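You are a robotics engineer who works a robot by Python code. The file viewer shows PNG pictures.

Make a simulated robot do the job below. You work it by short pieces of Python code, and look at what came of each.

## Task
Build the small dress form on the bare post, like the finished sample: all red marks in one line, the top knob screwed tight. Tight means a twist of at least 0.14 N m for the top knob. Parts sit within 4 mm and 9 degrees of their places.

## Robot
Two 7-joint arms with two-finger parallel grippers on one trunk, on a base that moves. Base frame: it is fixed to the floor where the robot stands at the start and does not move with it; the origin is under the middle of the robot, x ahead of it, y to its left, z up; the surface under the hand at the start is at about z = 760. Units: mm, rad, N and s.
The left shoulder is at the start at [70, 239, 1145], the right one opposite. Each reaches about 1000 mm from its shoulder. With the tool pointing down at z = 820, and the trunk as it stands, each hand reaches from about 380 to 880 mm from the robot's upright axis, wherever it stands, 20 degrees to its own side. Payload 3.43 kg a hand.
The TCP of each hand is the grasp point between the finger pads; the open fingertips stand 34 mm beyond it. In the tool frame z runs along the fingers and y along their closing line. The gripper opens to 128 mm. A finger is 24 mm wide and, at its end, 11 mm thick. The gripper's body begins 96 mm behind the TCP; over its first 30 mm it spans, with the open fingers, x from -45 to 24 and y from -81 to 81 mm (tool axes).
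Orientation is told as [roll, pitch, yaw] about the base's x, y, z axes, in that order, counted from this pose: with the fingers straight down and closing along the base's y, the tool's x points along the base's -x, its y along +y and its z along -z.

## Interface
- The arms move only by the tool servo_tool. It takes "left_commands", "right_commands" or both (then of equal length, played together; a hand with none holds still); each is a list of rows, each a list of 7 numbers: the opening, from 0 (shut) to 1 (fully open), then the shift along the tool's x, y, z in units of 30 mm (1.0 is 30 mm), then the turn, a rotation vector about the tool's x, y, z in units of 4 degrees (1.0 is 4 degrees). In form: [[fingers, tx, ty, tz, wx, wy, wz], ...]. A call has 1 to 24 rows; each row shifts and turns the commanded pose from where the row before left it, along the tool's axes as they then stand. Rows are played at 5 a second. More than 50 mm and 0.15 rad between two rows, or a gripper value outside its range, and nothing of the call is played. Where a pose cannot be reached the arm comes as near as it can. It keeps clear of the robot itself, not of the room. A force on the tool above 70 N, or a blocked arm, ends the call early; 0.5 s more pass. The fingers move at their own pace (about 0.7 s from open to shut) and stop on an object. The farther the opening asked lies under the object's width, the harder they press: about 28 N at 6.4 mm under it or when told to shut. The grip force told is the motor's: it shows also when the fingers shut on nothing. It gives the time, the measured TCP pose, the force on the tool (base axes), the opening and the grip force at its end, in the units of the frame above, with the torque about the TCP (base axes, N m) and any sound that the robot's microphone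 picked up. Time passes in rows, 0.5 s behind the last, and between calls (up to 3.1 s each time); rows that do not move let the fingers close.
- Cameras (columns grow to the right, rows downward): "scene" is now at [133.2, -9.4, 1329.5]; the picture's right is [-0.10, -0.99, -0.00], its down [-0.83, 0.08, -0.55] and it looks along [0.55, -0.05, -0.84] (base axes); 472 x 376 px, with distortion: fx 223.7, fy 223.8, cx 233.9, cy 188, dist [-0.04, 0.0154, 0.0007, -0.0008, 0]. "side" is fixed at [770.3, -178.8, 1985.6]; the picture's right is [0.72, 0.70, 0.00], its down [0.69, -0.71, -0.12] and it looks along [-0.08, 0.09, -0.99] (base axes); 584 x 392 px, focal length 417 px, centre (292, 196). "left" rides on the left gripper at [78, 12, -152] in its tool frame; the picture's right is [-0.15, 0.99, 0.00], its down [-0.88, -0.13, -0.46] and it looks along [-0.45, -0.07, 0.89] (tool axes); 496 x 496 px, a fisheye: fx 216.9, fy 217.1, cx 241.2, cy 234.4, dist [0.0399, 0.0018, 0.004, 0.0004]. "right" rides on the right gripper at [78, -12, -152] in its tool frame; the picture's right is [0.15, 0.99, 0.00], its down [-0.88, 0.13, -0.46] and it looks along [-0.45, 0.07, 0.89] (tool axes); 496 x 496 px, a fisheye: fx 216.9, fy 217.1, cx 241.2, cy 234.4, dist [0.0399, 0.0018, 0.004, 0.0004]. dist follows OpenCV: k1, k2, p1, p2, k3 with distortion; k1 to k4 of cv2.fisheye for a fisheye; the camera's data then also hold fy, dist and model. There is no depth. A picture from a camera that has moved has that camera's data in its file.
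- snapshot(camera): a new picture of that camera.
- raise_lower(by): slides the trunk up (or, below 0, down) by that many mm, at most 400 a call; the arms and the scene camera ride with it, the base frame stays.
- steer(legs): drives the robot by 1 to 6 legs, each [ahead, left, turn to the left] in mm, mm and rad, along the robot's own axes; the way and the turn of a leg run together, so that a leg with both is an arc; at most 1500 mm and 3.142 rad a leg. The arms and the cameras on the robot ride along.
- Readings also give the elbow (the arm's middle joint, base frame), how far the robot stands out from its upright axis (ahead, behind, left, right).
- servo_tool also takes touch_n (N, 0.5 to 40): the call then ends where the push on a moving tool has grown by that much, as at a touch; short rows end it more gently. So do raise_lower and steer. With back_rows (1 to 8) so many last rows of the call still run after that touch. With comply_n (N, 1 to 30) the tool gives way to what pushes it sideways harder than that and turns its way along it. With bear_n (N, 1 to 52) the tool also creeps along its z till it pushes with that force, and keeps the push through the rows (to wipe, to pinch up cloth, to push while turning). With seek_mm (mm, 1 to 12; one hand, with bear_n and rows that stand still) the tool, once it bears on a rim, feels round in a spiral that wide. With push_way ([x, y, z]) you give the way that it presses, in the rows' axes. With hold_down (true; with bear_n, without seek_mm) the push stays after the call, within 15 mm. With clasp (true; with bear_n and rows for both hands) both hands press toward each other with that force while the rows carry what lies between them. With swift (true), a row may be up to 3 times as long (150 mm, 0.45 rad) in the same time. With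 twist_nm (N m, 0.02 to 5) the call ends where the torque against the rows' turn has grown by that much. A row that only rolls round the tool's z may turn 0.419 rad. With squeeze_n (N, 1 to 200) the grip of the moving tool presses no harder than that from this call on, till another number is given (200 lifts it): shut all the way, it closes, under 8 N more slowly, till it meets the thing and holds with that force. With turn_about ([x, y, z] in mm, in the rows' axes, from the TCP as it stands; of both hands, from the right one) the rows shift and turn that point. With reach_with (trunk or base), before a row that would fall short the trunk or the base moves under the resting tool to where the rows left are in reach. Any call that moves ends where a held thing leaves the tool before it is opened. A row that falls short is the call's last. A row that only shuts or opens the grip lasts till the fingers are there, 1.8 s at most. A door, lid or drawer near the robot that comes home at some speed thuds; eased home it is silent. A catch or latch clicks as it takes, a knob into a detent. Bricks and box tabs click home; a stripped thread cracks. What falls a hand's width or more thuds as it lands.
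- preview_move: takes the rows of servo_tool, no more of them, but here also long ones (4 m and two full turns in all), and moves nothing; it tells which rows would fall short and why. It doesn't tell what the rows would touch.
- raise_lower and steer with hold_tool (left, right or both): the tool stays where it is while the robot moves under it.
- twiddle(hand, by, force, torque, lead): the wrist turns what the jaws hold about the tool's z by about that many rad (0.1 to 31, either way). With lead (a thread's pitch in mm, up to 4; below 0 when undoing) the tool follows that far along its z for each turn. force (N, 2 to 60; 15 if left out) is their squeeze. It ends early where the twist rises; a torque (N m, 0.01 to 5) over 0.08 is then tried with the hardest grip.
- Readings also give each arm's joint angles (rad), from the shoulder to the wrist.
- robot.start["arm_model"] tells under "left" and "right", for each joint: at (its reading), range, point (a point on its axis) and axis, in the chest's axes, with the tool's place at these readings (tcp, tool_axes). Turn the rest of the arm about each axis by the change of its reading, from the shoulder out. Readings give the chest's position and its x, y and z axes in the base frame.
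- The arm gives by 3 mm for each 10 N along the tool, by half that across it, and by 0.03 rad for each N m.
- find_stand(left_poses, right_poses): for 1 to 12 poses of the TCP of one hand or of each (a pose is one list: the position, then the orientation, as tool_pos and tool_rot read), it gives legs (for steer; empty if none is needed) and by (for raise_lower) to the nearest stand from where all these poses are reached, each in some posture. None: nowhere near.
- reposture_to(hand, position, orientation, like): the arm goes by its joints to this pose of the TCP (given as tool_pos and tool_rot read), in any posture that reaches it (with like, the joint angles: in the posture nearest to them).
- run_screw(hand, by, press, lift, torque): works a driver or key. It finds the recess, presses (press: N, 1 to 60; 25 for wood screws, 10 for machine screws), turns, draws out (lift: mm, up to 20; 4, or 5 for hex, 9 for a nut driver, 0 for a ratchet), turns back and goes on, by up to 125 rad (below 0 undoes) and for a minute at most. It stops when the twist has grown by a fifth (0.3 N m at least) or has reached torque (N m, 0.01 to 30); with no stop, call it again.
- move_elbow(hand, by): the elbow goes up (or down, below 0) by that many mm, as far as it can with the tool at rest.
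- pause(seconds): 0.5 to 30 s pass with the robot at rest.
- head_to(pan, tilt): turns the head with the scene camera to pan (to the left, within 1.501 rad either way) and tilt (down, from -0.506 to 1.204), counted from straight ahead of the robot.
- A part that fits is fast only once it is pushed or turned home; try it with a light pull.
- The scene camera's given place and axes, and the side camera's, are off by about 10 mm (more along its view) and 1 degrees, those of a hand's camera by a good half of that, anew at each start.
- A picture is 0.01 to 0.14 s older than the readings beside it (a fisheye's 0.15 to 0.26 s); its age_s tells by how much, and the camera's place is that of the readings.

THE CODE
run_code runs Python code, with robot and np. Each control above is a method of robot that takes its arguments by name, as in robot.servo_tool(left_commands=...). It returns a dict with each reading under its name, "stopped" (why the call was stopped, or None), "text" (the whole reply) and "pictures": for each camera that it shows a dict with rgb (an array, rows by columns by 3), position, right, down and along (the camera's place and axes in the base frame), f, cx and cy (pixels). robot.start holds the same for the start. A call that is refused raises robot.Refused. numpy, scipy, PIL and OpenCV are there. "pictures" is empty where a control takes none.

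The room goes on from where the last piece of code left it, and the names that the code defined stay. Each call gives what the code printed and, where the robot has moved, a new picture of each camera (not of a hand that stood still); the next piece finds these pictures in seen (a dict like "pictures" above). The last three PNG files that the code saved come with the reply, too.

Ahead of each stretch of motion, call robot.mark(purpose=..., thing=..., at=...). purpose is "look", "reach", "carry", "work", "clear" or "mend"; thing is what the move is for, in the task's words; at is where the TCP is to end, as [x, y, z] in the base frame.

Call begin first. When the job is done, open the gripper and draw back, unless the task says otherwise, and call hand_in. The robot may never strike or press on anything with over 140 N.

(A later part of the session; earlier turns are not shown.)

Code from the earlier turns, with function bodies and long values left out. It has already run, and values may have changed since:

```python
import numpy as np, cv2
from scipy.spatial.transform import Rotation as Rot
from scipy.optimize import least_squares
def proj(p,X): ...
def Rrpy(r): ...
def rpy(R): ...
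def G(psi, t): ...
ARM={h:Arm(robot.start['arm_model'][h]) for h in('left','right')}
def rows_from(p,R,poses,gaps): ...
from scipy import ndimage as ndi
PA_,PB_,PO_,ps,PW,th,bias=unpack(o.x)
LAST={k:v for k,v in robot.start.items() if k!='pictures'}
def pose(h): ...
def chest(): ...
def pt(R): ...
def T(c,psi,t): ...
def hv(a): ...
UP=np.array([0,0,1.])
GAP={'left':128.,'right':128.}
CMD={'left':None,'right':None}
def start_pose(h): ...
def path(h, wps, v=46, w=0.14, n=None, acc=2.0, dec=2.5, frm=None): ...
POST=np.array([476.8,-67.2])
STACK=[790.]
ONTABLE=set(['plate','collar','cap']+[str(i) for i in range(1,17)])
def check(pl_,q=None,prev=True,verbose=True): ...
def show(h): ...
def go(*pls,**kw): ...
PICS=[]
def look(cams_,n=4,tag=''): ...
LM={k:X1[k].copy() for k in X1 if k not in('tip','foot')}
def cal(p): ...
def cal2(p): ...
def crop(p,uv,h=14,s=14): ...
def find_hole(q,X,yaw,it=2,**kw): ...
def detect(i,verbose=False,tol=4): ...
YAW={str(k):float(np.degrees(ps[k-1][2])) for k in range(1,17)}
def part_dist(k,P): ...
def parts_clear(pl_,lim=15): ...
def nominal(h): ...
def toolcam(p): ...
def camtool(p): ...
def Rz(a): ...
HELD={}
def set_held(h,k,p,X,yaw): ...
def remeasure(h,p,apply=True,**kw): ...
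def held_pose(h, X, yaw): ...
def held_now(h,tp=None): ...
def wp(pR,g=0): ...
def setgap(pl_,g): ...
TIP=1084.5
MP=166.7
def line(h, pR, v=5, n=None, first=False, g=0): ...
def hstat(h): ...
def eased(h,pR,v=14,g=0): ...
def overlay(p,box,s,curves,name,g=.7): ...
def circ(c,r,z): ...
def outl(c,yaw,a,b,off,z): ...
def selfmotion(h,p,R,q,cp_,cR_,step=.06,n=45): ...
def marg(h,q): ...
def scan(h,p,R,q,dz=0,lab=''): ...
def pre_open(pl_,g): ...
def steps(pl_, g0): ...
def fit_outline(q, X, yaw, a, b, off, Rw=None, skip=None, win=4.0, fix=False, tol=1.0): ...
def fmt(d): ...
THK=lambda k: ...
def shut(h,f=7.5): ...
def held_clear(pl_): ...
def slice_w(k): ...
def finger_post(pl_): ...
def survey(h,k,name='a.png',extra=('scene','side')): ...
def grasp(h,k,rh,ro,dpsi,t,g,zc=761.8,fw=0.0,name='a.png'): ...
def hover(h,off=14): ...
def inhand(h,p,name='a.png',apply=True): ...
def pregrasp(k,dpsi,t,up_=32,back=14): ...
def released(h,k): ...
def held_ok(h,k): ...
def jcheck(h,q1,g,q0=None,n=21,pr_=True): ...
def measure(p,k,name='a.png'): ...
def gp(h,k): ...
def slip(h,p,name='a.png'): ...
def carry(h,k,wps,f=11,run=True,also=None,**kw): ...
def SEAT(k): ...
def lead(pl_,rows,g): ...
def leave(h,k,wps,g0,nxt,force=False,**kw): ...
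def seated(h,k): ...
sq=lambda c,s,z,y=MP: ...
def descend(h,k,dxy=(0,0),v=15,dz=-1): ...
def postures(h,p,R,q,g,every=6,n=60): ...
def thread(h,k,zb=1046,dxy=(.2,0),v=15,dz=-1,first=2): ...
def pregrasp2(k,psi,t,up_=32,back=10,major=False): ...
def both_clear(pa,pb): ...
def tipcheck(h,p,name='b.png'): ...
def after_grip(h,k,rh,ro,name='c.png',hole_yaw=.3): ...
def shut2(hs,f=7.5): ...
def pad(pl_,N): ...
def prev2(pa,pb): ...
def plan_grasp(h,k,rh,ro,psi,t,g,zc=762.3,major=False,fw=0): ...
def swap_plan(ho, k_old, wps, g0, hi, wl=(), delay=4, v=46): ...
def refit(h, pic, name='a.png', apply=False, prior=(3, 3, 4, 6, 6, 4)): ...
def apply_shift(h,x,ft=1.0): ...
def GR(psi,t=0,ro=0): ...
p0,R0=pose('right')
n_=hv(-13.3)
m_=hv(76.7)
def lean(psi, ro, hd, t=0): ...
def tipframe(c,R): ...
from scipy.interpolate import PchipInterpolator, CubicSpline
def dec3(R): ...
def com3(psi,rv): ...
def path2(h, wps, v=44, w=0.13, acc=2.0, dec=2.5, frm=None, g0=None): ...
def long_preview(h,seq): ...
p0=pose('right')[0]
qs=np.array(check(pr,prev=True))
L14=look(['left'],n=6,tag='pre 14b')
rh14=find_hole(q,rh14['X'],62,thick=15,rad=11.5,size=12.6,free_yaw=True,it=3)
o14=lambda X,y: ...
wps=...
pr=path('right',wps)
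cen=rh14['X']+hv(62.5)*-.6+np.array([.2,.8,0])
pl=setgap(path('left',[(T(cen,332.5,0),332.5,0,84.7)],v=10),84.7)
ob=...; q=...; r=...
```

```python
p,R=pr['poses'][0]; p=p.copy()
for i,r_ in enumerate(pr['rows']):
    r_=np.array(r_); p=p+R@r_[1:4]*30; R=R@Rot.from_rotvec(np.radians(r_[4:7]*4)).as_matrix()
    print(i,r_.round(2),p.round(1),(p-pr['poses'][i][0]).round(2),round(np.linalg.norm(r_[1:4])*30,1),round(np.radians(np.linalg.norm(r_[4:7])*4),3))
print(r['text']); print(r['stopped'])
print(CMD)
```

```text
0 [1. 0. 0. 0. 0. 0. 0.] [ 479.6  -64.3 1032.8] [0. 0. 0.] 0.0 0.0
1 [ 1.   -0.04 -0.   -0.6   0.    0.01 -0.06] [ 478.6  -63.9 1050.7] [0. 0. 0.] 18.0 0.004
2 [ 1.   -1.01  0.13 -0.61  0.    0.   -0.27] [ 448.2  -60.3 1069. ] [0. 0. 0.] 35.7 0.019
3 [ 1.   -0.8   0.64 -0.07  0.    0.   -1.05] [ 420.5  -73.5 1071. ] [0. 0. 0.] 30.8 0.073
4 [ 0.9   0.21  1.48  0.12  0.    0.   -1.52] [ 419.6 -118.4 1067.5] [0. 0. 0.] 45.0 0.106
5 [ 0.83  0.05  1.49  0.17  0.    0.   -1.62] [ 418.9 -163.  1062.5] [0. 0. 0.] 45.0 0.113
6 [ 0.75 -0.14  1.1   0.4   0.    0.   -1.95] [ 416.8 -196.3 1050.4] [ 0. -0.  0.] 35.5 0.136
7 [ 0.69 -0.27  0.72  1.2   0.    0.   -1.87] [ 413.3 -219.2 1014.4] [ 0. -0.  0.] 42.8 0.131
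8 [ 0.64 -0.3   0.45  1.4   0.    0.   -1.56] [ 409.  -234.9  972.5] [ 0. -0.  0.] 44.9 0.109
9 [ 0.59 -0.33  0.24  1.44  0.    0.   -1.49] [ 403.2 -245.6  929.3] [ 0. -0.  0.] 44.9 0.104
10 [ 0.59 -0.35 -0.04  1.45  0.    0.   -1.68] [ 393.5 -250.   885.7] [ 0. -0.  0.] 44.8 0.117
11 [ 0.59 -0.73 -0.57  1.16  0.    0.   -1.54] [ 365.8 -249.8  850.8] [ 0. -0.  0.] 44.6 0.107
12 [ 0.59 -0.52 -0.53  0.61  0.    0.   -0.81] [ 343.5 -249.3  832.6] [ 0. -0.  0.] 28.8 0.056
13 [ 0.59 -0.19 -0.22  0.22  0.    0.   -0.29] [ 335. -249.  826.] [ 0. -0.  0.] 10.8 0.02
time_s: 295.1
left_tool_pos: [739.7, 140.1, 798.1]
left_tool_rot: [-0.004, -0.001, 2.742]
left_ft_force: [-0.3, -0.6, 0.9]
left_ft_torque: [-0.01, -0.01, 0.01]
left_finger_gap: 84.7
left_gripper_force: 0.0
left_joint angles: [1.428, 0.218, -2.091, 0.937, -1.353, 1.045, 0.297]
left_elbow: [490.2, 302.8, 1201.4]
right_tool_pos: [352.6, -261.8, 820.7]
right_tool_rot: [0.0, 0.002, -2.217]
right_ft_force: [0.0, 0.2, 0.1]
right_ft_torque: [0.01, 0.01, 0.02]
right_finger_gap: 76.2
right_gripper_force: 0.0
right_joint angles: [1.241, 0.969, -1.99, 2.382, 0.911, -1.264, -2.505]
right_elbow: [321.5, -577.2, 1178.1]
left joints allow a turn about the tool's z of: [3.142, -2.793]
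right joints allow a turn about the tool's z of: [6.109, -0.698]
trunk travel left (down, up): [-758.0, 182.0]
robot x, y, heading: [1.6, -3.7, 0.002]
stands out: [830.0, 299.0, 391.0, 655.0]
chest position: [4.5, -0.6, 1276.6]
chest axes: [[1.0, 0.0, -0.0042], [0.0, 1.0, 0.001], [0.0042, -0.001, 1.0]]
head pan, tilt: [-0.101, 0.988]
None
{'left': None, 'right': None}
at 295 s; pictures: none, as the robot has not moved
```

```python
import types, dis, builtins
def gl(code):
    s={i.argval for i in dis.get_instructions(code) if i.opname in('LOAD_GLOBAL',)}
    for c in code.co_consts:
        if isinstance(c,types.CodeType): s|=gl(c)
    return s
use={}
for k_,f_ in list(globals().items()):
    fs=[(k_,f_)] if isinstance(f_,types.FunctionType) else [(k_+'.'+a,b) for a,b in vars(f_).items() if isinstance(b,types.FunctionType)] if isinstance(f_,type) and f_.__module__ not in('scipy',) and k_ not in('Rot','PchipInterpolator','CubicSpline') else []
    for nm,fn in fs:
        if fn.__globals__ is globals():
            for g_ in gl(fn.__code__):
                if g_ in globals() and not callable(globals()[g_]) and not isinstance(globals()[g_],types.ModuleType): use.setdefault(g_,[]).append(nm)
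                elif g_ not in globals() and not hasattr(builtins,g_): print('missing',g_,nm)
for k_,v_ in use.items(): print(k_,type(globals()[k_]).__name__,v_[:8])
print(R0.round(3))
```

```text
robot Robot ['snap', 'check', 'go', 'shut', 'grasp', 'carry', 'leave', 'shut2']
S0 dict ['res']
cams list ['res', 'res2', 'BA']
OB dict ['res']
names list ['res']
C0 dict ['tiles', 'res2']
X1 dict ['tiles', 'res2', 'BA']
R0 ndarray ['Rrpy', 'rpy']
PA ndarray ['clear']
PB ndarray ['clear']
ARM dict ['clear', 'sols', 'marg', 'check', 'scan', 'jcheck', 'postures', 'both_clear']
SC ndarray ['clear']
SB ndarray ['clear']
cp ndarray ['clear', 'sols']
cR ndarray ['clear', 'sols']
SA ndarray ['clear']
rng Generator ['sols']
UU ndarray ['sil', 'supp', 'res2', 'part_dist']
TH ndarray ['supp']
SO list ['res2']
A0 ndarray ['res2']
B0 ndarray ['res2']
LOG list ['upd']
LAST dict ['upd', 'pose', 'chest', 'check', 'show', 'look', 'held_ok', 'carry']
CMD dict ['start_pose']
GAP dict ['path', 'go', 'f', 'shut', 'carry', 'leave', 'shut2', 'swap_plan']
POST ndarray ['obst', 'hstat', 'hover', 'thread', 'carry', 'descend', 'tipcheck', 'swap_plan']
STACK list ['obst', 'released', 'swap_plan']
PICS list ['look', 'detect', 'BA', 'cal2', 'nominal', 'gp', 'plan_grasp']
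ONTABLE set ['look', 'parts_clear', 'grasp', 'after_grip']
DC dict ['cal', 'BA', 'toolcam']
YAW dict ['detect', 'part_dist', 'survey', 'pregrasp', 'measure', 'pregrasp2']
LM dict ['detect', 'BA', 'part_dist', 'parts_clear', 'survey', 'grasp', 'pregrasp', 'measure']
OBS list ['detect', 'BA']
PN dict ['BA', 'cal2']
TOBS list ['BA']
PW float64 ['part_dist', 'outl', 'fit_outline']
PB_ ndarray ['part_dist', 'slice_w', 'survey', 'measure', 'o14', 'ob']
TK float ['part_dist', 'set_held']
ZT float ['part_dist', 'pregrasp', 'pregrasp2']
PO_ ndarray ['part_dist', 'slice_w', 'survey', 'measure', 'pregrasp2', 'o14', 'ob']
PA_ ndarray ['part_dist', 'survey', 'measure', 'pregrasp2', 'o14', 'ob']
HELD dict ['set_held', 'remeasure', 'held_pose', 'held_now', 'hstat', 'held_clear', 'inhand', 'grasp']
FREE dict ['selfmotion']
TIP float ['hover', 'tipcheck']
MP float ['hover', 'thread', 'carry', 'descend', 'swap_plan']
UP ndarray ['pregrasp', 'pregrasp2']
cp_ ndarray ['postures']
cR_ ndarray ['postures']
[[-0.997  0.079  0.   ]
 [ 0.079  0.997  0.002]
 [ 0.     0.002 -1.   ]]
at 295 s; pictures: none, as the robot has not moved
```

```python
R0=np.diag([-1.,1.,-1.])
_g=dict(globals()); Rrpy=types.FunctionType(Rrpy.__code__,{**_g,'R0':R0.copy()},'Rrpy',Rrpy.__defaults__); rpy=types.FunctionType(rpy.__code__,{**_g,'R0':R0.copy()},'rpy',rpy.__defaults__); del _g
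print(gl(G.__code__),gl(camtool.__code__),gl(pose.__code__),gl(toolcam.__code__),gl(cal.__code__),gl(held_pose.__code__))
L=look(['left','right','scene','side'],n=6,tag='check')
for h in('left','right'):
    c_,Rc=camtool(L[h]); print(h,pose(h)[0],np.round(pt(pose(h)[1]),2),c_.round(1),np.round(pt(Rc),2))
print(np.round(pt(G(100,5)),2), np.allclose(com3(*dec3(lean(50,9,20,5))),lean(50,9,20,5)))
p=[p for p in PICS if p['tag']=='seat 13'][-1]; print('seat 13 hand',np.round(pt(camtool(p)[1]),2),p['state']['right_tool_rot'])
p=[p for p in PICS if p['tag']=='grip 13'][-1]; print('grip 13 hand',np.round(pt(camtool(p)[1]),2),p['state']['right_tool_rot'])
q=cal(L['side']); uv=proj(q,np.r_[POST,900])[0].astype(int)
overlay(q,(uv[0]-45,uv[1]-45,uv[0]+45,uv[1]+45),10,[(outl(POST,MP,PA_[13],PB_[13],PO_[13],SEAT('13')+15),(255,0,0)),(circ(POST,3,TIP),(0,0,255))],'a.png')
q=cal(L['scene']); uv=proj(q,np.r_[POST,900])[0].astype(int)
overlay(q,(uv[0]-45,uv[1]-55,uv[0]+45,uv[1]+45),10,[(outl(POST,MP,PA_[13],PB_[13],PO_[13],SEAT('13')+15),(255,0,0)),(circ(POST,3,TIP),(0,0,255))],'b.png')
q=cal(L['left']); rh14=find_hole(q,rh14['X'],62,thick=15,rad=11.5,size=12.6,free_yaw=True,it=3); print(fmt(rh14))
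```

```text
{'np'} {'np', 'nominal', 'camR'} {'Rrpy', 'float', 'np', 'LAST'} {'DC', 'dict', 'nominal', 'adj'} {'DC', 'adj'} {'HELD', 'float', 'np', 'Rz'}
left [739.7 140.1 798.1] [-22.9    0.06] [740.3 140.4 798.8] [-23.     0.05]
right [ 352.6 -261.8  820.7] [52.98 -0.11] [ 352.1 -260.7  819.4] [52.88 -0.19]
[100.   5.] True
seat 13 hand [-9.98 -0.2 ] [0.0, -0.001, 2.967]
grip 13 hand [1.7955e+02 1.6000e-01] [-0.003, -0.003, -0.009]
{'X': [740.37, 142.1, 773.38], 'yaw': 62.77, 'size': 12.6, 'sig': 0.67, 'rel': 0.05, 'n': 528}
at 295 s; pictures: a.png, b.png
```

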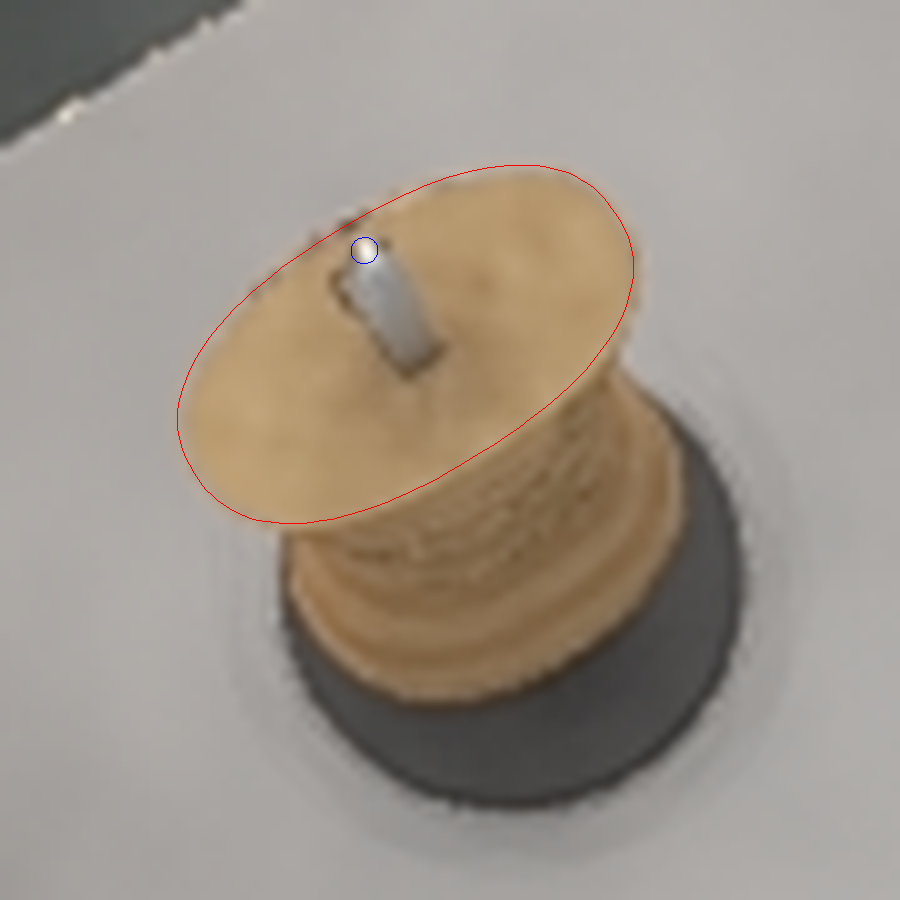

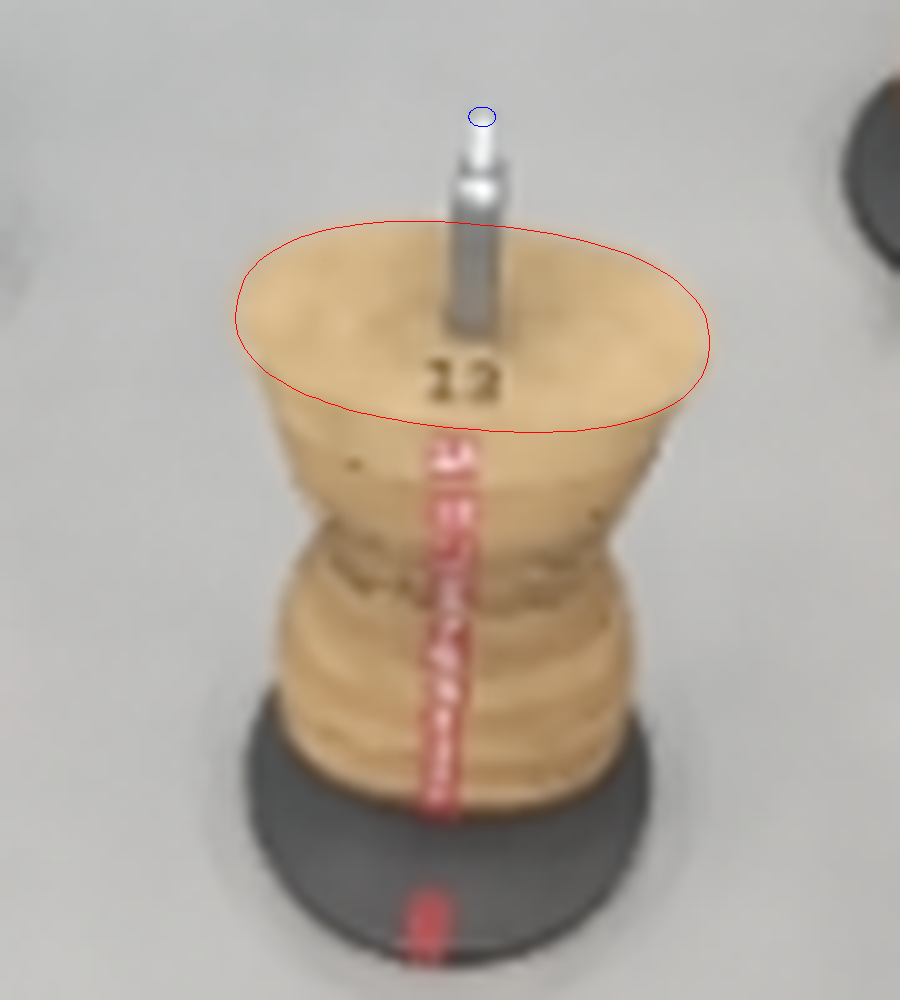

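```python
def edge_scan(p,dirv,alongv,d0,al,z=759.,win=18,sign=1):
    q=cal(p); im=np.asarray(p['rgb'],float).mean(2); s=np.arange(-win,win+.01,.25); out=[]
    for a in al:
        P=dirv*(d0+sign*s)[:,None]+alongv*a+UP*z; uv=proj(q,P)
        if (np.hypot(uv[:,0]-248,uv[:,1]-240).max()>235) if p['cam'] in('left','right') else False: continue
        v=np.mean([ndi.map_coordinates(im,proj(q,P+alongv*da).T[::-1],order=1) for da in(-4,-2,0,2,4)],0); g=np.gradient(ndi.gaussian_filter1d(v,3)); i=np.argmin(g)
        if v[:12].mean()-v[-12:].mean()>25 and v[:12].mean()>130: out.append((a,d0+sign*s[i]))
    return np.array(out)
for p in PICS:
    if p['cam']=='left' and 'state' in p:
        c_=np.array(p['state']['left_tool_pos'])
        if c_@m_>400 and c_[2]<900:
            e=edge_scan(p,m_,n_,666,np.arange(460,700,30))
            if len(e): print(p['tag'],c_.round(0),[(int(a),round(b,1)) for a,b in e])
for p in PICS:
    if p['cam']=='right' and 'state' in p:
        c_=np.array(p['state']['right_tool_pos'])
        if c_@n_<560 and c_[2]<900:
            e=edge_scan(p,n_,m_,283,np.arange(-260,-60,30),sign=-1)
            if len(e): print(p['tag'],c_.round(0),[(int(a),round(b,1)) for a,b in e])
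```

```text
pre collar 2 [850. 295. 824.] [(640, np.float64(668.2)), (670, np.float64(668.0))]
grip collar 2 [870. 297. 797.] [(670, np.float64(669.5))]
pre 1 [608. 278. 826.] [(460, np.float64(670.2)), (490, np.float64(670.0)), (520, np.float64(670.0)), (550, np.float64(669.2)), (580, np.float64(668.5)), (610, np.float64(682.0))]
grip 1 [596. 280. 795.] [(460, np.float64(671.2)), (490, np.float64(671.2)), (520, np.float64(671.0)), (550, np.float64(670.5)), (580, np.float64(671.0))]
pre 8 [800. 403. 826.] [(640, np.float64(670.0)), (670, np.float64(654.5))]
grip 8 [817. 396. 799.] [(550, np.float64(661.0))]
pre 9 [637. 384. 825.] [(460, np.float64(670.0)), (490, np.float64(670.2)), (520, np.float64(670.2)), (550, np.float64(670.2)), (580, np.float64(670.5)), (610, np.float64(670.5)), (640, np.float64(670.2))]
grip 9 [642. 392. 799.] [(460, np.float64(668.8)), (490, np.float64(668.5)), (520, np.float64(668.5)), (550, np.float64(668.2)), (580, np.float64(668.0)), (610, np.float64(668.0)), (640, np.float64(668.0))]
pre 13 [ 438. -432.  826.] [(-260, np.float64(284.0)), (-230, np.float64(283.5)), (-200, np.float64(284.2))]
pre 13 [ 439. -429.  795.] [(-260, np.float64(285.0)), (-230, np.float64(284.8))]
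grip 13 [ 439. -429.  795.] [(-260, np.float64(285.0)), (-230, np.float64(284.8))]
lift 13 [ 439. -425.  815.] [(-260, np.float64(283.0))]
after slip 13 [ 439. -425.  815.] [(-260, np.float64(282.8))]
pre 15 [ 353. -262.  821.] [(-260, np.float64(282.5)), (-230, np.float64(298.5)), (-140, np.float64(283.0)), (-110, np.float64(283.0)), (-80, np.float64(283.2))]
check [ 353. -262.  821.] [(-260, np.float64(282.5)), (-230, np.float64(298.5)), (-140, np.float64(283.0)), (-110, np.float64(283.0)), (-80, np.float64(283.2))]
at 295 s; pictures: none, as the robot has not moved
```

```python
tg=n_*555+m_*648+UP*799
robot.mark(purpose='carry',thing='slice 14',at=[float(v) for v in tg])
shut('left',4.5); ONTABLE.discard('14')
g=LAST['left_finger_gap']
if 55<g<70:
    p0=pose('left')[0]
    mid=p0*.45+tg*.55+n_*14; mid[2]=799
    pd=setgap(path2('left',[(mid,G(343,0),g),(tg,G(346.7,0),g)],v=32,acc=2.5,dec=3.5,g0=g),0); check(pd); print(len(pd['rows']))
    r=go(pd,squeeze_n=5)
    L=look(['left','scene','side'],n=6,tag='edge 14'); q=cal(L['left']); c_,Rc=camtool(L['left'])
    rh14=find_hole(q,np.r_[c_[:2],773.3],-13.3+90,thick=15,rad=11.5,size=12.6,free_yaw=True,it=4); print(fmt(rh14),'m',round(rh14['X']@m_,1),'tcp m',round(c_@m_,1))
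    overlay(q,(140,115,350,295),5,ob(14,rh14['X'],rh14['yaw'])+[(np.array([n_*a+m_*669.5+UP*759 for a in np.arange(440,680,10)]),(0,160,0))],'a.png')
    print(edge_scan(L['left'],m_,n_,669,np.arange(600,700,15)))
```

```text
left t 297.8 stop None tcp [739.9 140.4 798.2] psi,t,roll 337.05 0.34 -0.11 corner [740.5 140.2 764.2] 
   F [-0.3, 1.1, 1.4] M [0.06, -0.02, 0.02] gap 61.7 grip 5.3 q [1.42, 0.22, -2.09, 0.92, -1.35, 1.05, 0.29] elbow [486.4, 304.6, 1198.1] chest [4.4, -0.6, 1276.6]
   text: ["left joints allow a turn about the tool's z of: [3.142, -2.793]"]
left rows 14 ikerr 0.0 q [1.4, 0.75, -2.07, 0.93, -1.28, 1.01, -0.1] | close: {'fing-table': (2, 0)}
  preview: every row is in reach
14
left t 301.0 stop None tcp [688.8 501.  799.5] psi,t,roll 346.61 -0.23 0.29 corner [688.4 500.9 765.5] 
   F [0.5, -0.6, 3.2] M [0.03, 0.03, -0.02] gap 61.3 grip 3.8 q [1.4, 0.77, -2.04, 0.96, -1.31, 1.01, -0.08] elbow [389.8, 519.6, 1209.0] chest [4.2, -0.1, 1276.9]
   text: ["left joints allow a turn about the tool's z of: [2.793, -3.142]"]
   off aim [-0.4 -1.9  0.5] [-0.33 -0.16 -0.08]
{'X': [688.62, 502.63, 773.3], 'yaw': 73.39, 'size': 12.6, 'sig': 0.65, 'rel': 0.07, 'n': 519} m 647.6 tcp m 646.9
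[[660.   671.25]
 [675.   671.25]
 [690.   671.25]]
at 301 s; pictures: scene, left, side, a.png
```

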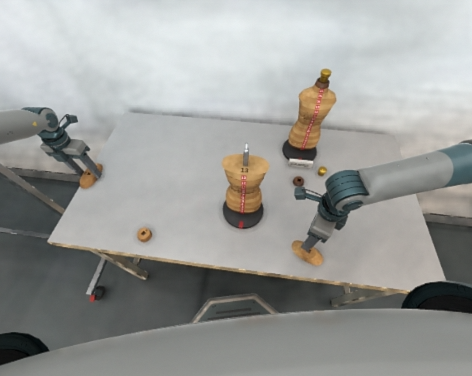

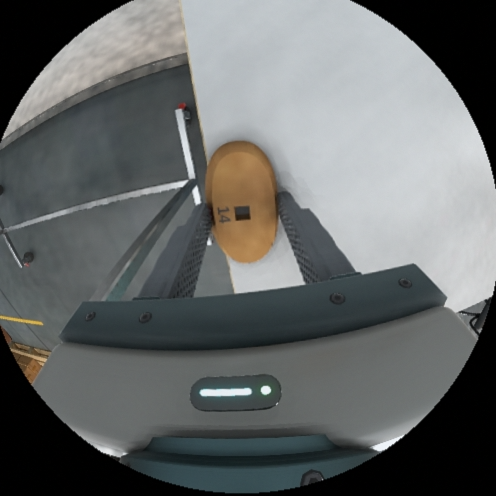

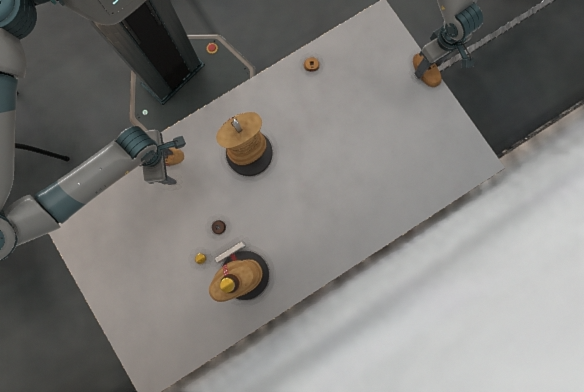

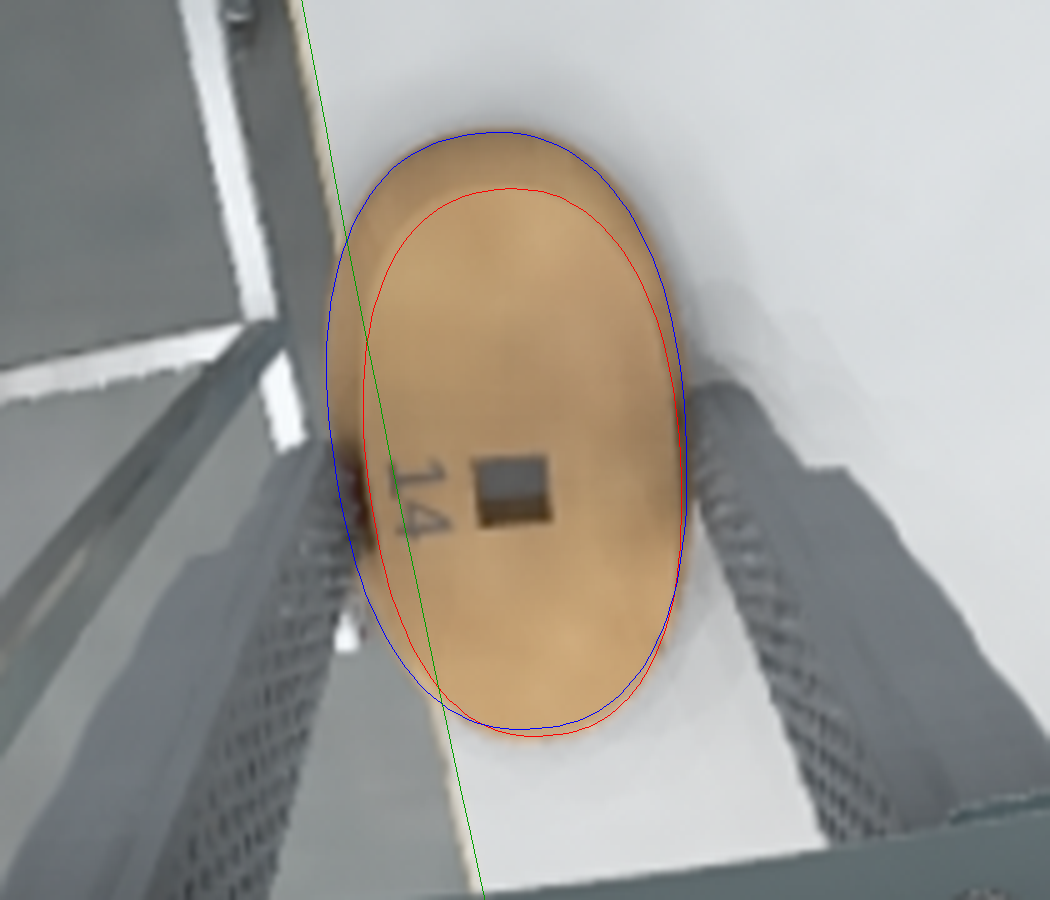

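```python
def rim_grip(X,yaw,psi,side,rB,rC,slopeC,ro,h):
    # side=+1: the mark side's bottom rim lies on the flat pad; the other fingertip bears on the slope h above the table
    d=hv(yaw)*side; zb=X[2]-15; B=np.r_[X[:2],zb]+d*rB; C=np.r_[X[:2],zb+h]-d*(rC-slopeC*h)
    R=lean(psi,ro,yaw if side>0 else yaw+180); w=R[:,2]; u=R[:,1]*np.sign(R[:,1]@d); gap=(B-C)@u
    print('  depth under the rim',round((C-B)@w,1),'gap',round(gap,1)); return C+u*gap/2-w*34,R,gap
dlt=pose('left')[0]-c_; print(dlt.round(1))
pG,RG,gG=rim_grip(rh14['X'],rh14['yaw'],rh14['yaw']+270,1,32.8,32.5,.21,8.5,5); pG=pG+dlt*np.array([.7,.7,.5]); print(pG.round(1))
GAP['left']=78; pl=setgap(path2('left',[(pG,RG,78)],v=8,w=.06,g0=78),78); pre_open(pl,78); check(pl); print(len(pl['rows']))
for (p,R) in pl['poses']:
    s_=np.sign(R[:,1]@m_); a=p+R[:,2]*34+R[:,1]*s_*39; b=p+R[:,2]*34-R[:,1]*s_*39; print('mark tip m,z',round(a@m_,1),round(a[2],1),'back tip',round(b@m_,1),round(b[2],1))
robot.mark(purpose='reach',thing='slice 14',at=[float(v) for v in pG])
r=go(pl,squeeze_n=7.5)
L=look(['left'],n=6,tag='pre rim 14'); q=cal(L['left']); c_,Rc=camtool(L['left'])
rh14=find_hole(q,rh14['X'],rh14['yaw'],thick=15,rad=11.5,size=12.6,free_yaw=True,it=4); print(fmt(rh14),c_.round(1))
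overlay(q,(140,115,350,295),5,ob(14,rh14['X'],rh14['yaw']),'a.png')
for p,R in (pose('left'),(c_,Rc)):
    s_=np.sign(R[:,1]@m_); a=p+R[:,2]*34+R[:,1]*s_*32; b=p+R[:,2]*34-R[:,1]*s_*32; print('shut: mark tip m,z',round(a@m_,1),round(a[2],1),'back tip',round(b@m_,1),round(b[2],1))
```

```text
[-1.  -0.7 -0.6]
  depth under the rim 4.6 gap 64.3
[689.5 507.3 791.9]
left rows 6 ikerr 0.0 q [1.31, 0.71, -1.93, 0.7, -1.13, 1.13, -0.4] | close: {'fing-table': (-11, 5)}
  preview: every row is in reach
6
mark tip m,z 684.9 765.3 back tip 606.9 765.7
mark tip m,z 685.0 763.7 back tip 607.0 765.5
mark tip m,z 685.3 760.1 back tip 607.5 764.9
mark tip m,z 685.6 756.2 back tip 608.1 764.4
mark tip m,z 685.7 753.6 back tip 608.6 764.1
mark tip m,z 685.8 752.5 back tip 608.8 764.0
left t 303.6 stop None tcp [689.9 508.  790.3] psi,t,roll 343.67 0.23 8.05 corner [689.  503.3 756.6] 
   F [-1.0, -0.4, 0.2] M [0.03, -0.02, -0.01] gap 77.9 grip 0.1 q [1.32, 0.73, -1.93, 0.74, -1.14, 1.12, -0.37] elbow [399.9, 499.0, 1178.3] chest [4.6, 0.2, 1276.8]
   text: ["left joints allow a turn about the tool's z of: [2.618, -3.491]"]
   off aim [ 0.4  0.7 -1.6] [0.47 0.1  0.24]
{'X': [688.4, 501.12, 773.3], 'yaw': 73.55, 'size': 12.6, 'sig': 0.67, 'rel': 0.06, 'n': 566} [690.3 507.5 791.1]
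shut: mark tip m,z 680.0 752.1 back tip 616.7 761.1
shut: mark tip m,z 679.5 752.9 back tip 616.3 762.0
at 304 s; pictures: scene, left, side, a.png
```

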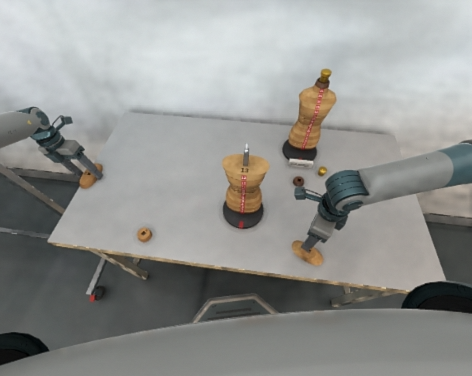

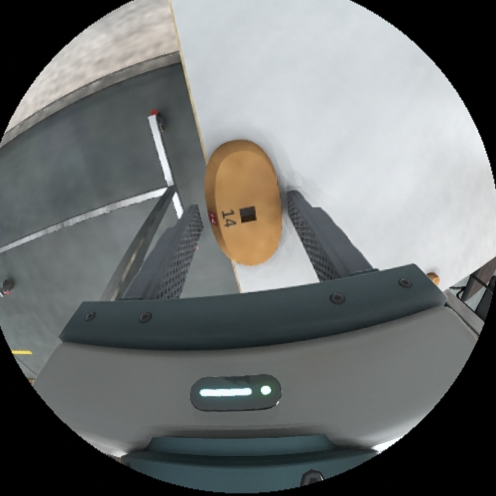

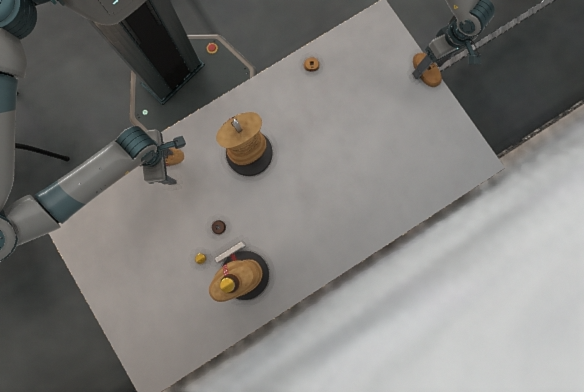

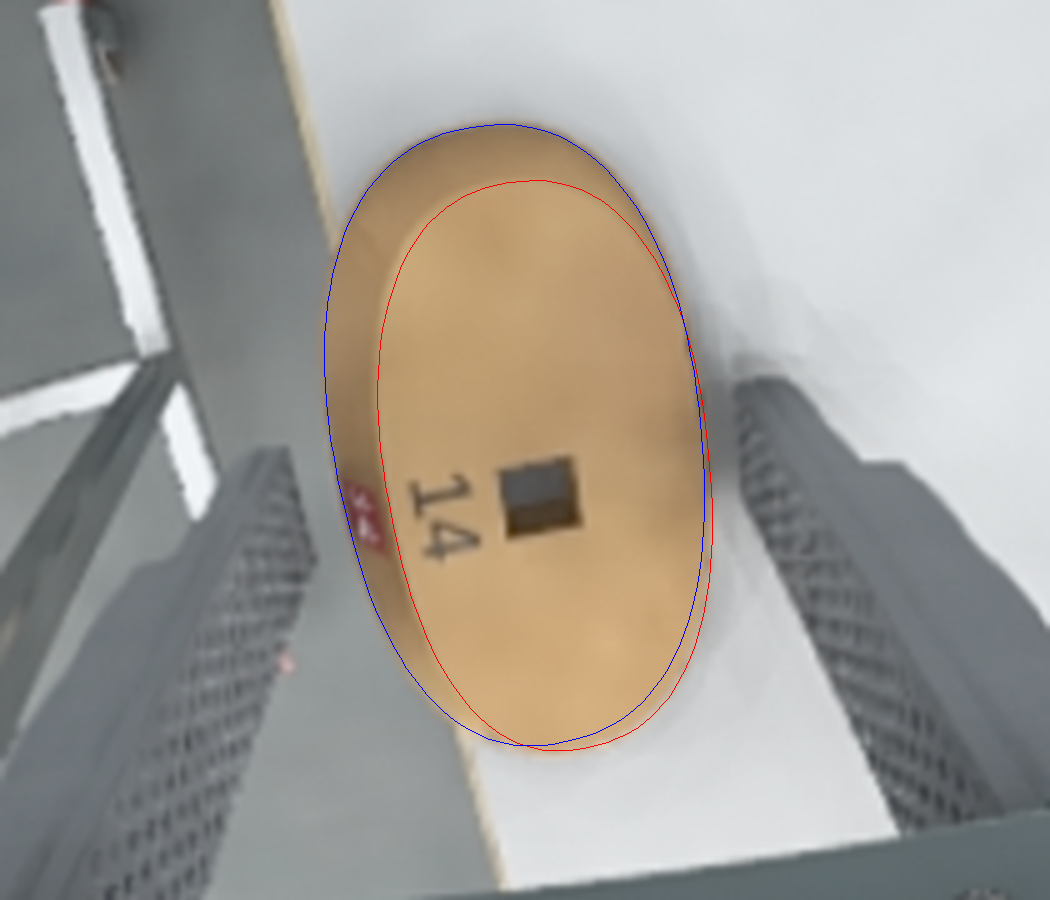

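```python
def outline_fit(q,i,X,yaw,name=None,win=3):
    # silhouette of a tapered slice (hull of its top and bottom outlines) against the picture; returns hole place and yaw
    from scipy.spatial import ConvexHull
    im=np.asarray(q['rgb'],float); sat=(im[...,0]-im[...,2])/(im.sum(2)+30); x=np.r_[X[:2],yaw]
    pts=lambda x:np.vstack([outl(x[:2],x[2],PA_[i],PB_[i],PO_[i],X[2]),outl(x[:2],x[2],PA_[i-1],PB_[i-1],PO_[i-1],X[2]-15)])
    for it in range(3):
        uv=proj(q,pts(x)); idx=ConvexHull(uv).vertices; U=uv[idx]; t_=np.roll(U,-1,0)-np.roll(U,1,0); nn=np.c_[t_[:,1],-t_[:,0]]; nn/=np.linalg.norm(nn,axis=1)[:,None]
        s=np.arange(-win-1,win+1.01,.25); Q=U[:,None]+nn[:,None]*s[None,:,None]; v=ndi.map_coordinates(sat,[Q[...,1],Q[...,0]],order=1); a,b=v[:,:4].mean(1),v[:,-4:].mean(1)
        e=s[0]+.25*np.clip((v-b[:,None])/(a-b+1e-9)[:,None],0,1).sum(1); m=(a-b)>.1; E=U+nn*e[:,None]
        o=least_squares(lambda y:(np.sum((proj(q,pts(y[:3]))[idx]-E)*nn,1)+y[3])[m],np.r_[x,0.],loss='soft_l1',f_scale=.4); x=o.x[:3]
    print('  silhouette',x.round(2),'bias px',o.x[3].round(2),'n',m.sum(),'med',np.median(abs(o.fun)).round(2)); return x
shut('left')
L=look(['left'],n=6,tag='grip 14'); q=cal(L['left'])
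rh=find_hole(q,rh14['X'],rh14['yaw'],thick=15,rad=11.5,size=12.6,free_yaw=True,it=4); print(fmt(rh)); xs=outline_fit(q,14,rh['X'],rh['yaw'])
y14=.6*xs[2]+.4*rh['yaw']; set_held('left','14',L['left'],rh['X'],y14); HELD['left']['ab']=(PA_[14],PB_[14],PO_[14]); print(HELD['left']['X'].round(2),dec3(hover('left')[1]))
g=LAST['left_finger_gap']
if 61<g<68:
    p0,Rp=pose('left')
    robot.mark(purpose='carry',thing='slice 14',at=[float(v) for v in held_pose('left',np.r_[POST,SEAT('14')+15],MP)[0]])
    pc=setgap(path2('left',[(p0+UP*12-m_*1,Rp,g),(p0+UP*20-m_*22,Rp,g)],v=12,g0=g),0); print(len(pc['rows']))
    r=go(pc,squeeze_n=11)
    L=look(['left'],n=4,tag='lift 14'); slip('left',L['left'],name='a.png')
```

```text
left t 305.1 stop None tcp [690.  508.3 790.6] psi,t,roll 343.67 0.23 8.28 corner [689.  503.5 757. ] 
   F [0.5, 0.5, 0.6] M [-0.02, 0.01, 0.02] gap 64.0 grip 6.7 q [1.31, 0.73, -1.93, 0.74, -1.14, 1.13, -0.38] elbow [399.9, 499.0, 1178.3] chest [4.5, 0.1, 1276.9]
   text: ["left joints allow a turn about the tool's z of: [2.618, -3.491]"]
{'X': [688.27, 503.3, 773.3], 'yaw': 73.92, 'size': 12.6, 'sig': 0.64, 'rel': 0.06, 'n': 560}
  silhouette [688.57 503.61  72.95] bias px 0.4 n 121 med 0.19
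[-0.03  2.67 19.6 ] (np.float64(77.00166963795695), array([-0.03610694, -0.14007254]))
5
left t 306.5 stop None tcp [683.8 486.8 811. ] psi,t,roll 343.67 0.23 8.28 corner [682.8 482.  777.4] 
   F [0.2, 0.1, 0.5] M [-0.01, -0.02, 0.03] gap 63.8 grip 10.8 q [1.39, 0.77, -2.0, 0.9, -1.15, 1.09, -0.27] elbow [389.6, 515.2, 1203.5] chest [4.5, 0.2, 1276.4]
   text: ["left joints allow a turn about the tool's z of: [2.618, -3.316]"]
   off aim [-1.1 -0.1  0.4] [-0.  0. -0.]
  slip of the digit [0.   0.01] match 1.0
at 307 s; pictures: scene, left, side, a.png
```

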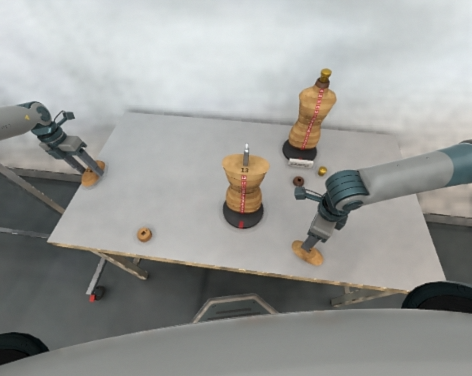

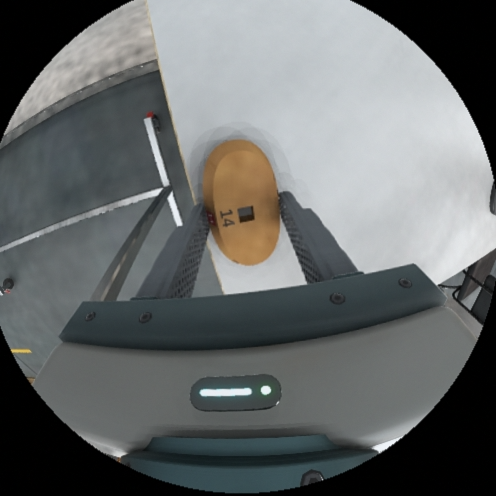

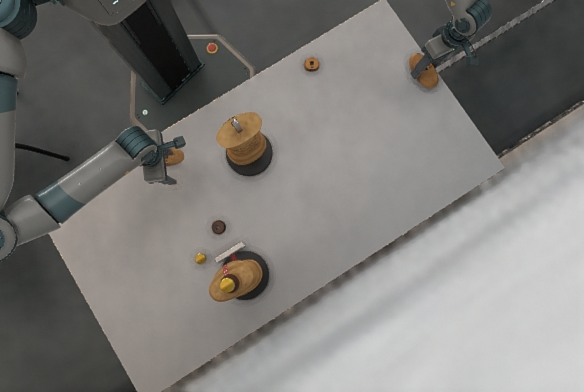

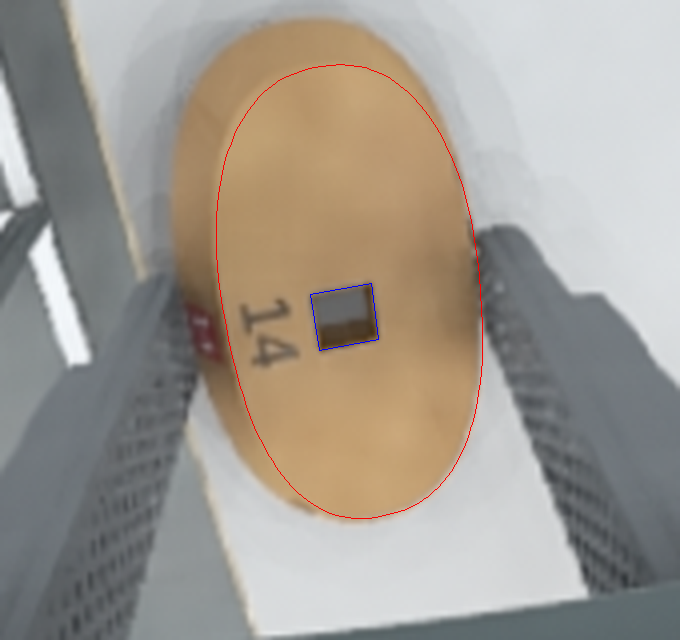

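```python
def rotz(a): return Rot.from_euler('z',a,degrees=True).as_matrix()
def carry2(h,k,wps,run=True,also=None,f=11,off=14,**kw):
    g=LAST[h+'_finger_gap']; GAP[h]=g; hov=hover(h,off); Rp=pose(h)[1]
    pc=path2(h,[(np.array(p,float),rotz(a)@Rp,g) for p,a in wps]+[(hov[0],hov[1],g)],g0=g,**kw); qs=check(pc,prev=False); held_clear(pc); parts_clear(pc); setgap(pc,0)
    pv=robot.preview_move(**{h+'_commands':pc['rows']})['text'] if len(pc['rows'])<25 else 'too long'; print('  preview:',pv,'| min |q6|',np.abs(np.array(qs)[:,5]).min().round(2),'margin',round(min(marg(h,q) for q in qs),2))
    seat=held_pose(h,np.r_[POST,(SEAT(k) if k.isdigit() else SEAT(17))+HELD[h]['th']],MP)
    if not run or pv!='every row is in reach': return None
    robot.mark(purpose='carry',thing='slice '+k if k.isdigit() else 'brown '+k,at=[float(v) for v in seat[0]])
    r=go(*([pc]+([also] if also else [])),squeeze_n=f); hstat(h)
    return look([h,'scene','side'],tag='hover '+k)
L=carry2('left','14',[((648,400,925),18),((545,150,1128),62)])
if L: slip('left',L['left'],name='a.png'); print(long_preview('left',[held_pose('left',np.r_[POST,z+15],MP) for z in(1080,1060,1040,1025,1014)]))
```

```text
left rows 19 ikerr 0.0001 q [2.29, 0.03, -2.1, 1.97, -1.13, 0.91, 2.98] | close: {'fing-table': (22, 0), 'fing-post': (29, 17)}
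  held near: {'table': (29, 0), 'post': (9, 16)}
  parts near: {}
  preview: every row is in reach | min |q6| 0.91 margin 0.02
left t 311.7 stop None tcp [ 472.8  -63.6 1132.5] psi,t,roll 76.85 0.29 8.22 corner [ 477.7  -64.2 1098.8] 
   F [-0.2, -0.3, -0.1] M [-0.02, 0.04, -0.01] gap 63.8 grip 10.9 q [2.28, 0.05, -2.07, 2.0, -1.16, 0.93, 3.01] elbow [404.1, 229.4, 1547.9] chest [4.8, -2.2, 1277.5]
   text: ["left joints allow a turn about the tool's z of: [6.109, -0.524]"]
   off aim [-1.8  0.4 -0. ] [-0.07  0.05 -0.18]
   hole-post [-1.8  0.3] bottom z 1098.5 yaw 166.5 lean [0.05 0.07]
  slip of the digit [-0.02  0.01] match 0.99
every row is in reach
at 312 s; pictures: scene, left, side, a.png
```

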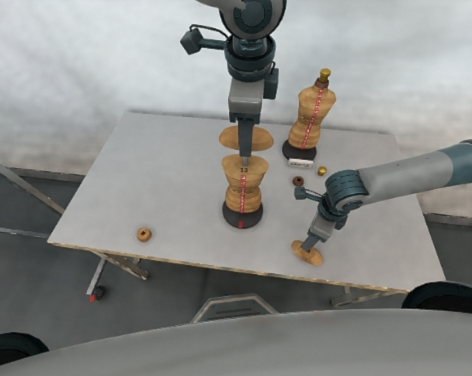

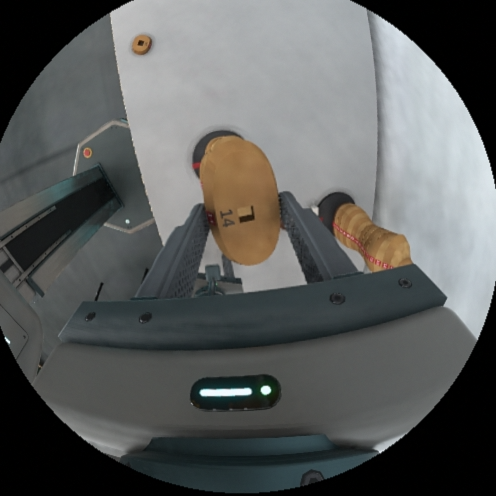

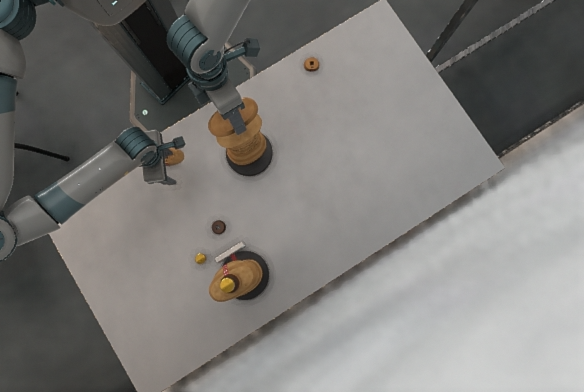

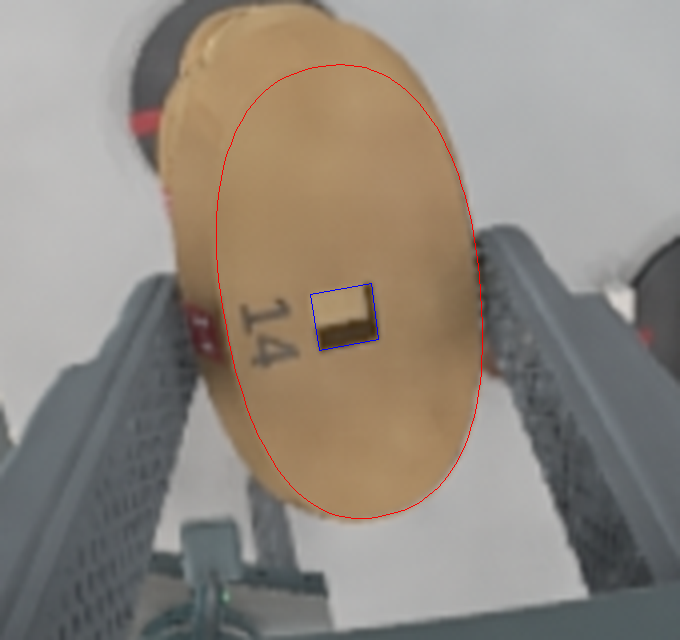

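```python
ok=thread('left','14',dxy=(.2,.1),dz=5.5,v=12); print(ok)
L=look(['left'],tag='seat 14'); slip('left',L['left'],name='a.png')
```

```text
left t 314.4 stop None tcp [ 474.   -64.7 1079.9] psi,t,roll 76.92 0.35 8.56 corner [ 479.1  -65.2 1046.3] 
   F [1.8, -0.9, -0.2] M [0.02, -0.08, -0.06] gap 63.8 grip 10.7 q [2.3, -0.05, -2.23, 2.01, -1.18, 0.73, 3.04] elbow [399.2, 191.7, 1547.9] chest [5.1, -2.7, 1277.5]
   text: ["left joints allow a turn about the tool's z of: [6.109, -0.349]"]
   off aim [-0.8 -0.8 -0.1] [-0.2  -0.27 -0.12]
   hole-post [-0.5 -0.8] bottom z 1045.9 yaw 166.6 lean [-0.27  0.2 ]
left t 315.8 stop None tcp [ 474.8  -65.7 1051.9] psi,t,roll 77.29 0.12 8.51 corner [ 479.8  -66.6 1018.3] 
   F [0.3, -3.0, 0.4] M [-0.08, 0.01, -0.04] gap 63.7 grip 10.4 q [2.33, -0.14, -2.34, 2.01, -1.15, 0.59, 3.04] elbow [388.0, 156.0, 1549.9] chest [4.3, -3.5, 1276.8]
   text: ["left joints allow a turn about the tool's z of: [6.109, -0.175]"]
   off aim [ 0.  -1.8  1.4] [ 0.04 -0.27  0.28]
   hole-post [ 0.3 -1.7] bottom z 1017.9 yaw 167.0 lean [-0.27 -0.04]
True
  slip of the digit [-0.1   0.07] match 0.99
at 316 s; pictures: scene, left, side, a.png
```

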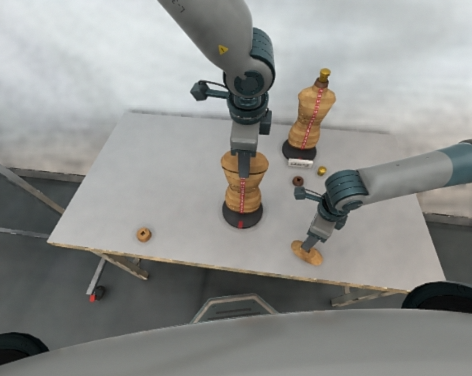

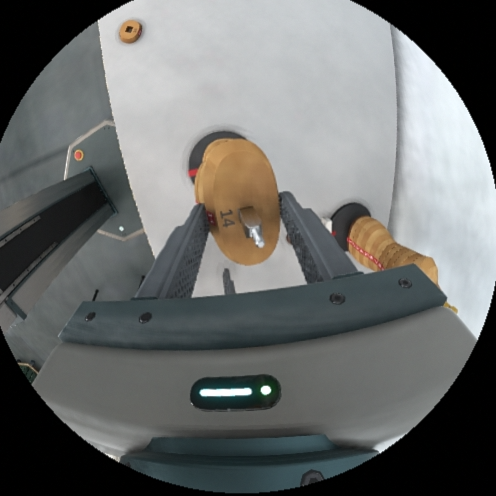

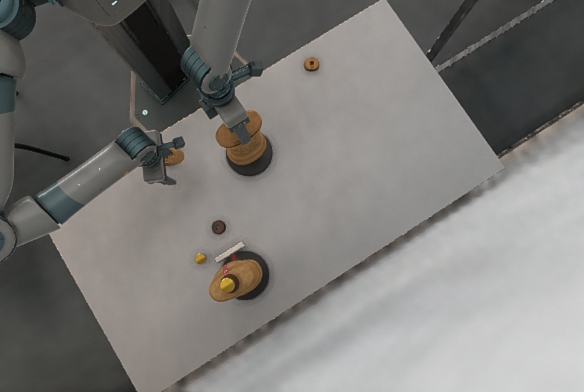

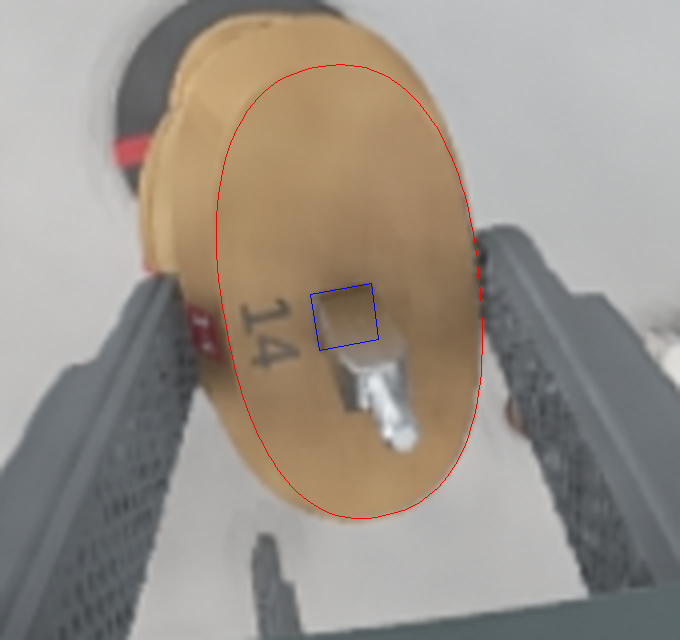

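```python
p0,Rp=pose('left'); GAP['left']=86; H14=HELD.pop('left'); STACK[0]=SEAT('14')+15
R16=lean(YAW['16']+90,5,YAW['16']); c16=LM['16']+hv(YAW['16'])*-1.2; p16=tipframe(np.r_[c16[:2],792],R16)
wps=[(p0+np.array([-2,5,24]),Rp,86),(p0+np.array([5,110,34]),lean(72,6,166.7),86),(np.array([445,250,930.]),lean(56,3,YAW['16']),64),(p16,R16,64)]
pl=path2('left',wps); steps(pl,86); pre_open(pl,86); lead(pl,[[86/128,0,0,0,0,0,0]],86); qs=np.array(check(pl)); parts_clear(pl); finger_post(pl); print(qs.round(2)[::2])
c=chest()[0]+UP*100; q=qs[-1]
for lab,p,R in [('16',(423,265,765),R16),('mid',(470,130,1050),lean(340,5,250)),('hover',(480,-65,1098),lean(256.7,5,166.7)),('seat',(480,-65,1045),lean(256.7,5,166.7))]:
    q,e=ARM['left'].ik(tipframe(p,R),R,q,c,chest()[1],it=80); print(lab,round(e,3),q.round(2),round(marg('left',q),2))
```

```text
left rows 16 ikerr 0.0001 q [1.74, 0.64, -2.55, 2.15, -1.92, 0.84, 2.44] | close: {'fing-post': (29, 1), 'fing-stack': (-14, 1), 'body-post': (60, 1), 'fing-table': (26, 15)}
  preview: every row is in reach
  parts near: {}
[(29, -14), (29, -14), (29, 1), (31, 16), (56, 31), (91, 51), (126, 79), (158, 109), (182, 139), (201, 168), (220, 176), (236, 187)]
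[[ 2.35 -0.18 -2.38  2.   -1.08  0.54  2.98]
 [ 2.37 -0.15 -2.36  2.01 -1.05  0.57  2.95]
 [ 2.39  0.02 -2.4   2.11 -1.09  0.6   2.81]
 [ 2.38  0.2  -2.49  2.19 -1.16  0.63  2.63]
 [ 2.29  0.39 -2.54  2.25 -1.35  0.71  2.56]
 [ 2.13  0.57 -2.54  2.26 -1.55  0.82  2.48]
 [ 1.94  0.65 -2.54  2.23 -1.74  0.85  2.43]
 [ 1.77  0.65 -2.55  2.16 -1.9   0.84  2.44]]
16 0.0 [ 1.46  0.55 -2.54  1.89 -2.08  0.72  2.49] 0.02
mid 0.0 [ 2.12  0.26 -2.46  2.19 -1.49  0.78  1.3 ] 0.1
hover 0.0 [ 2.05  0.02 -2.13  1.96 -1.35  0.92 -0.05] 0.42
seat 0.0 [ 1.98 -0.02 -2.2   1.94 -1.46  0.86  0.02] 0.37
at 316 s; pictures: scene, side
```

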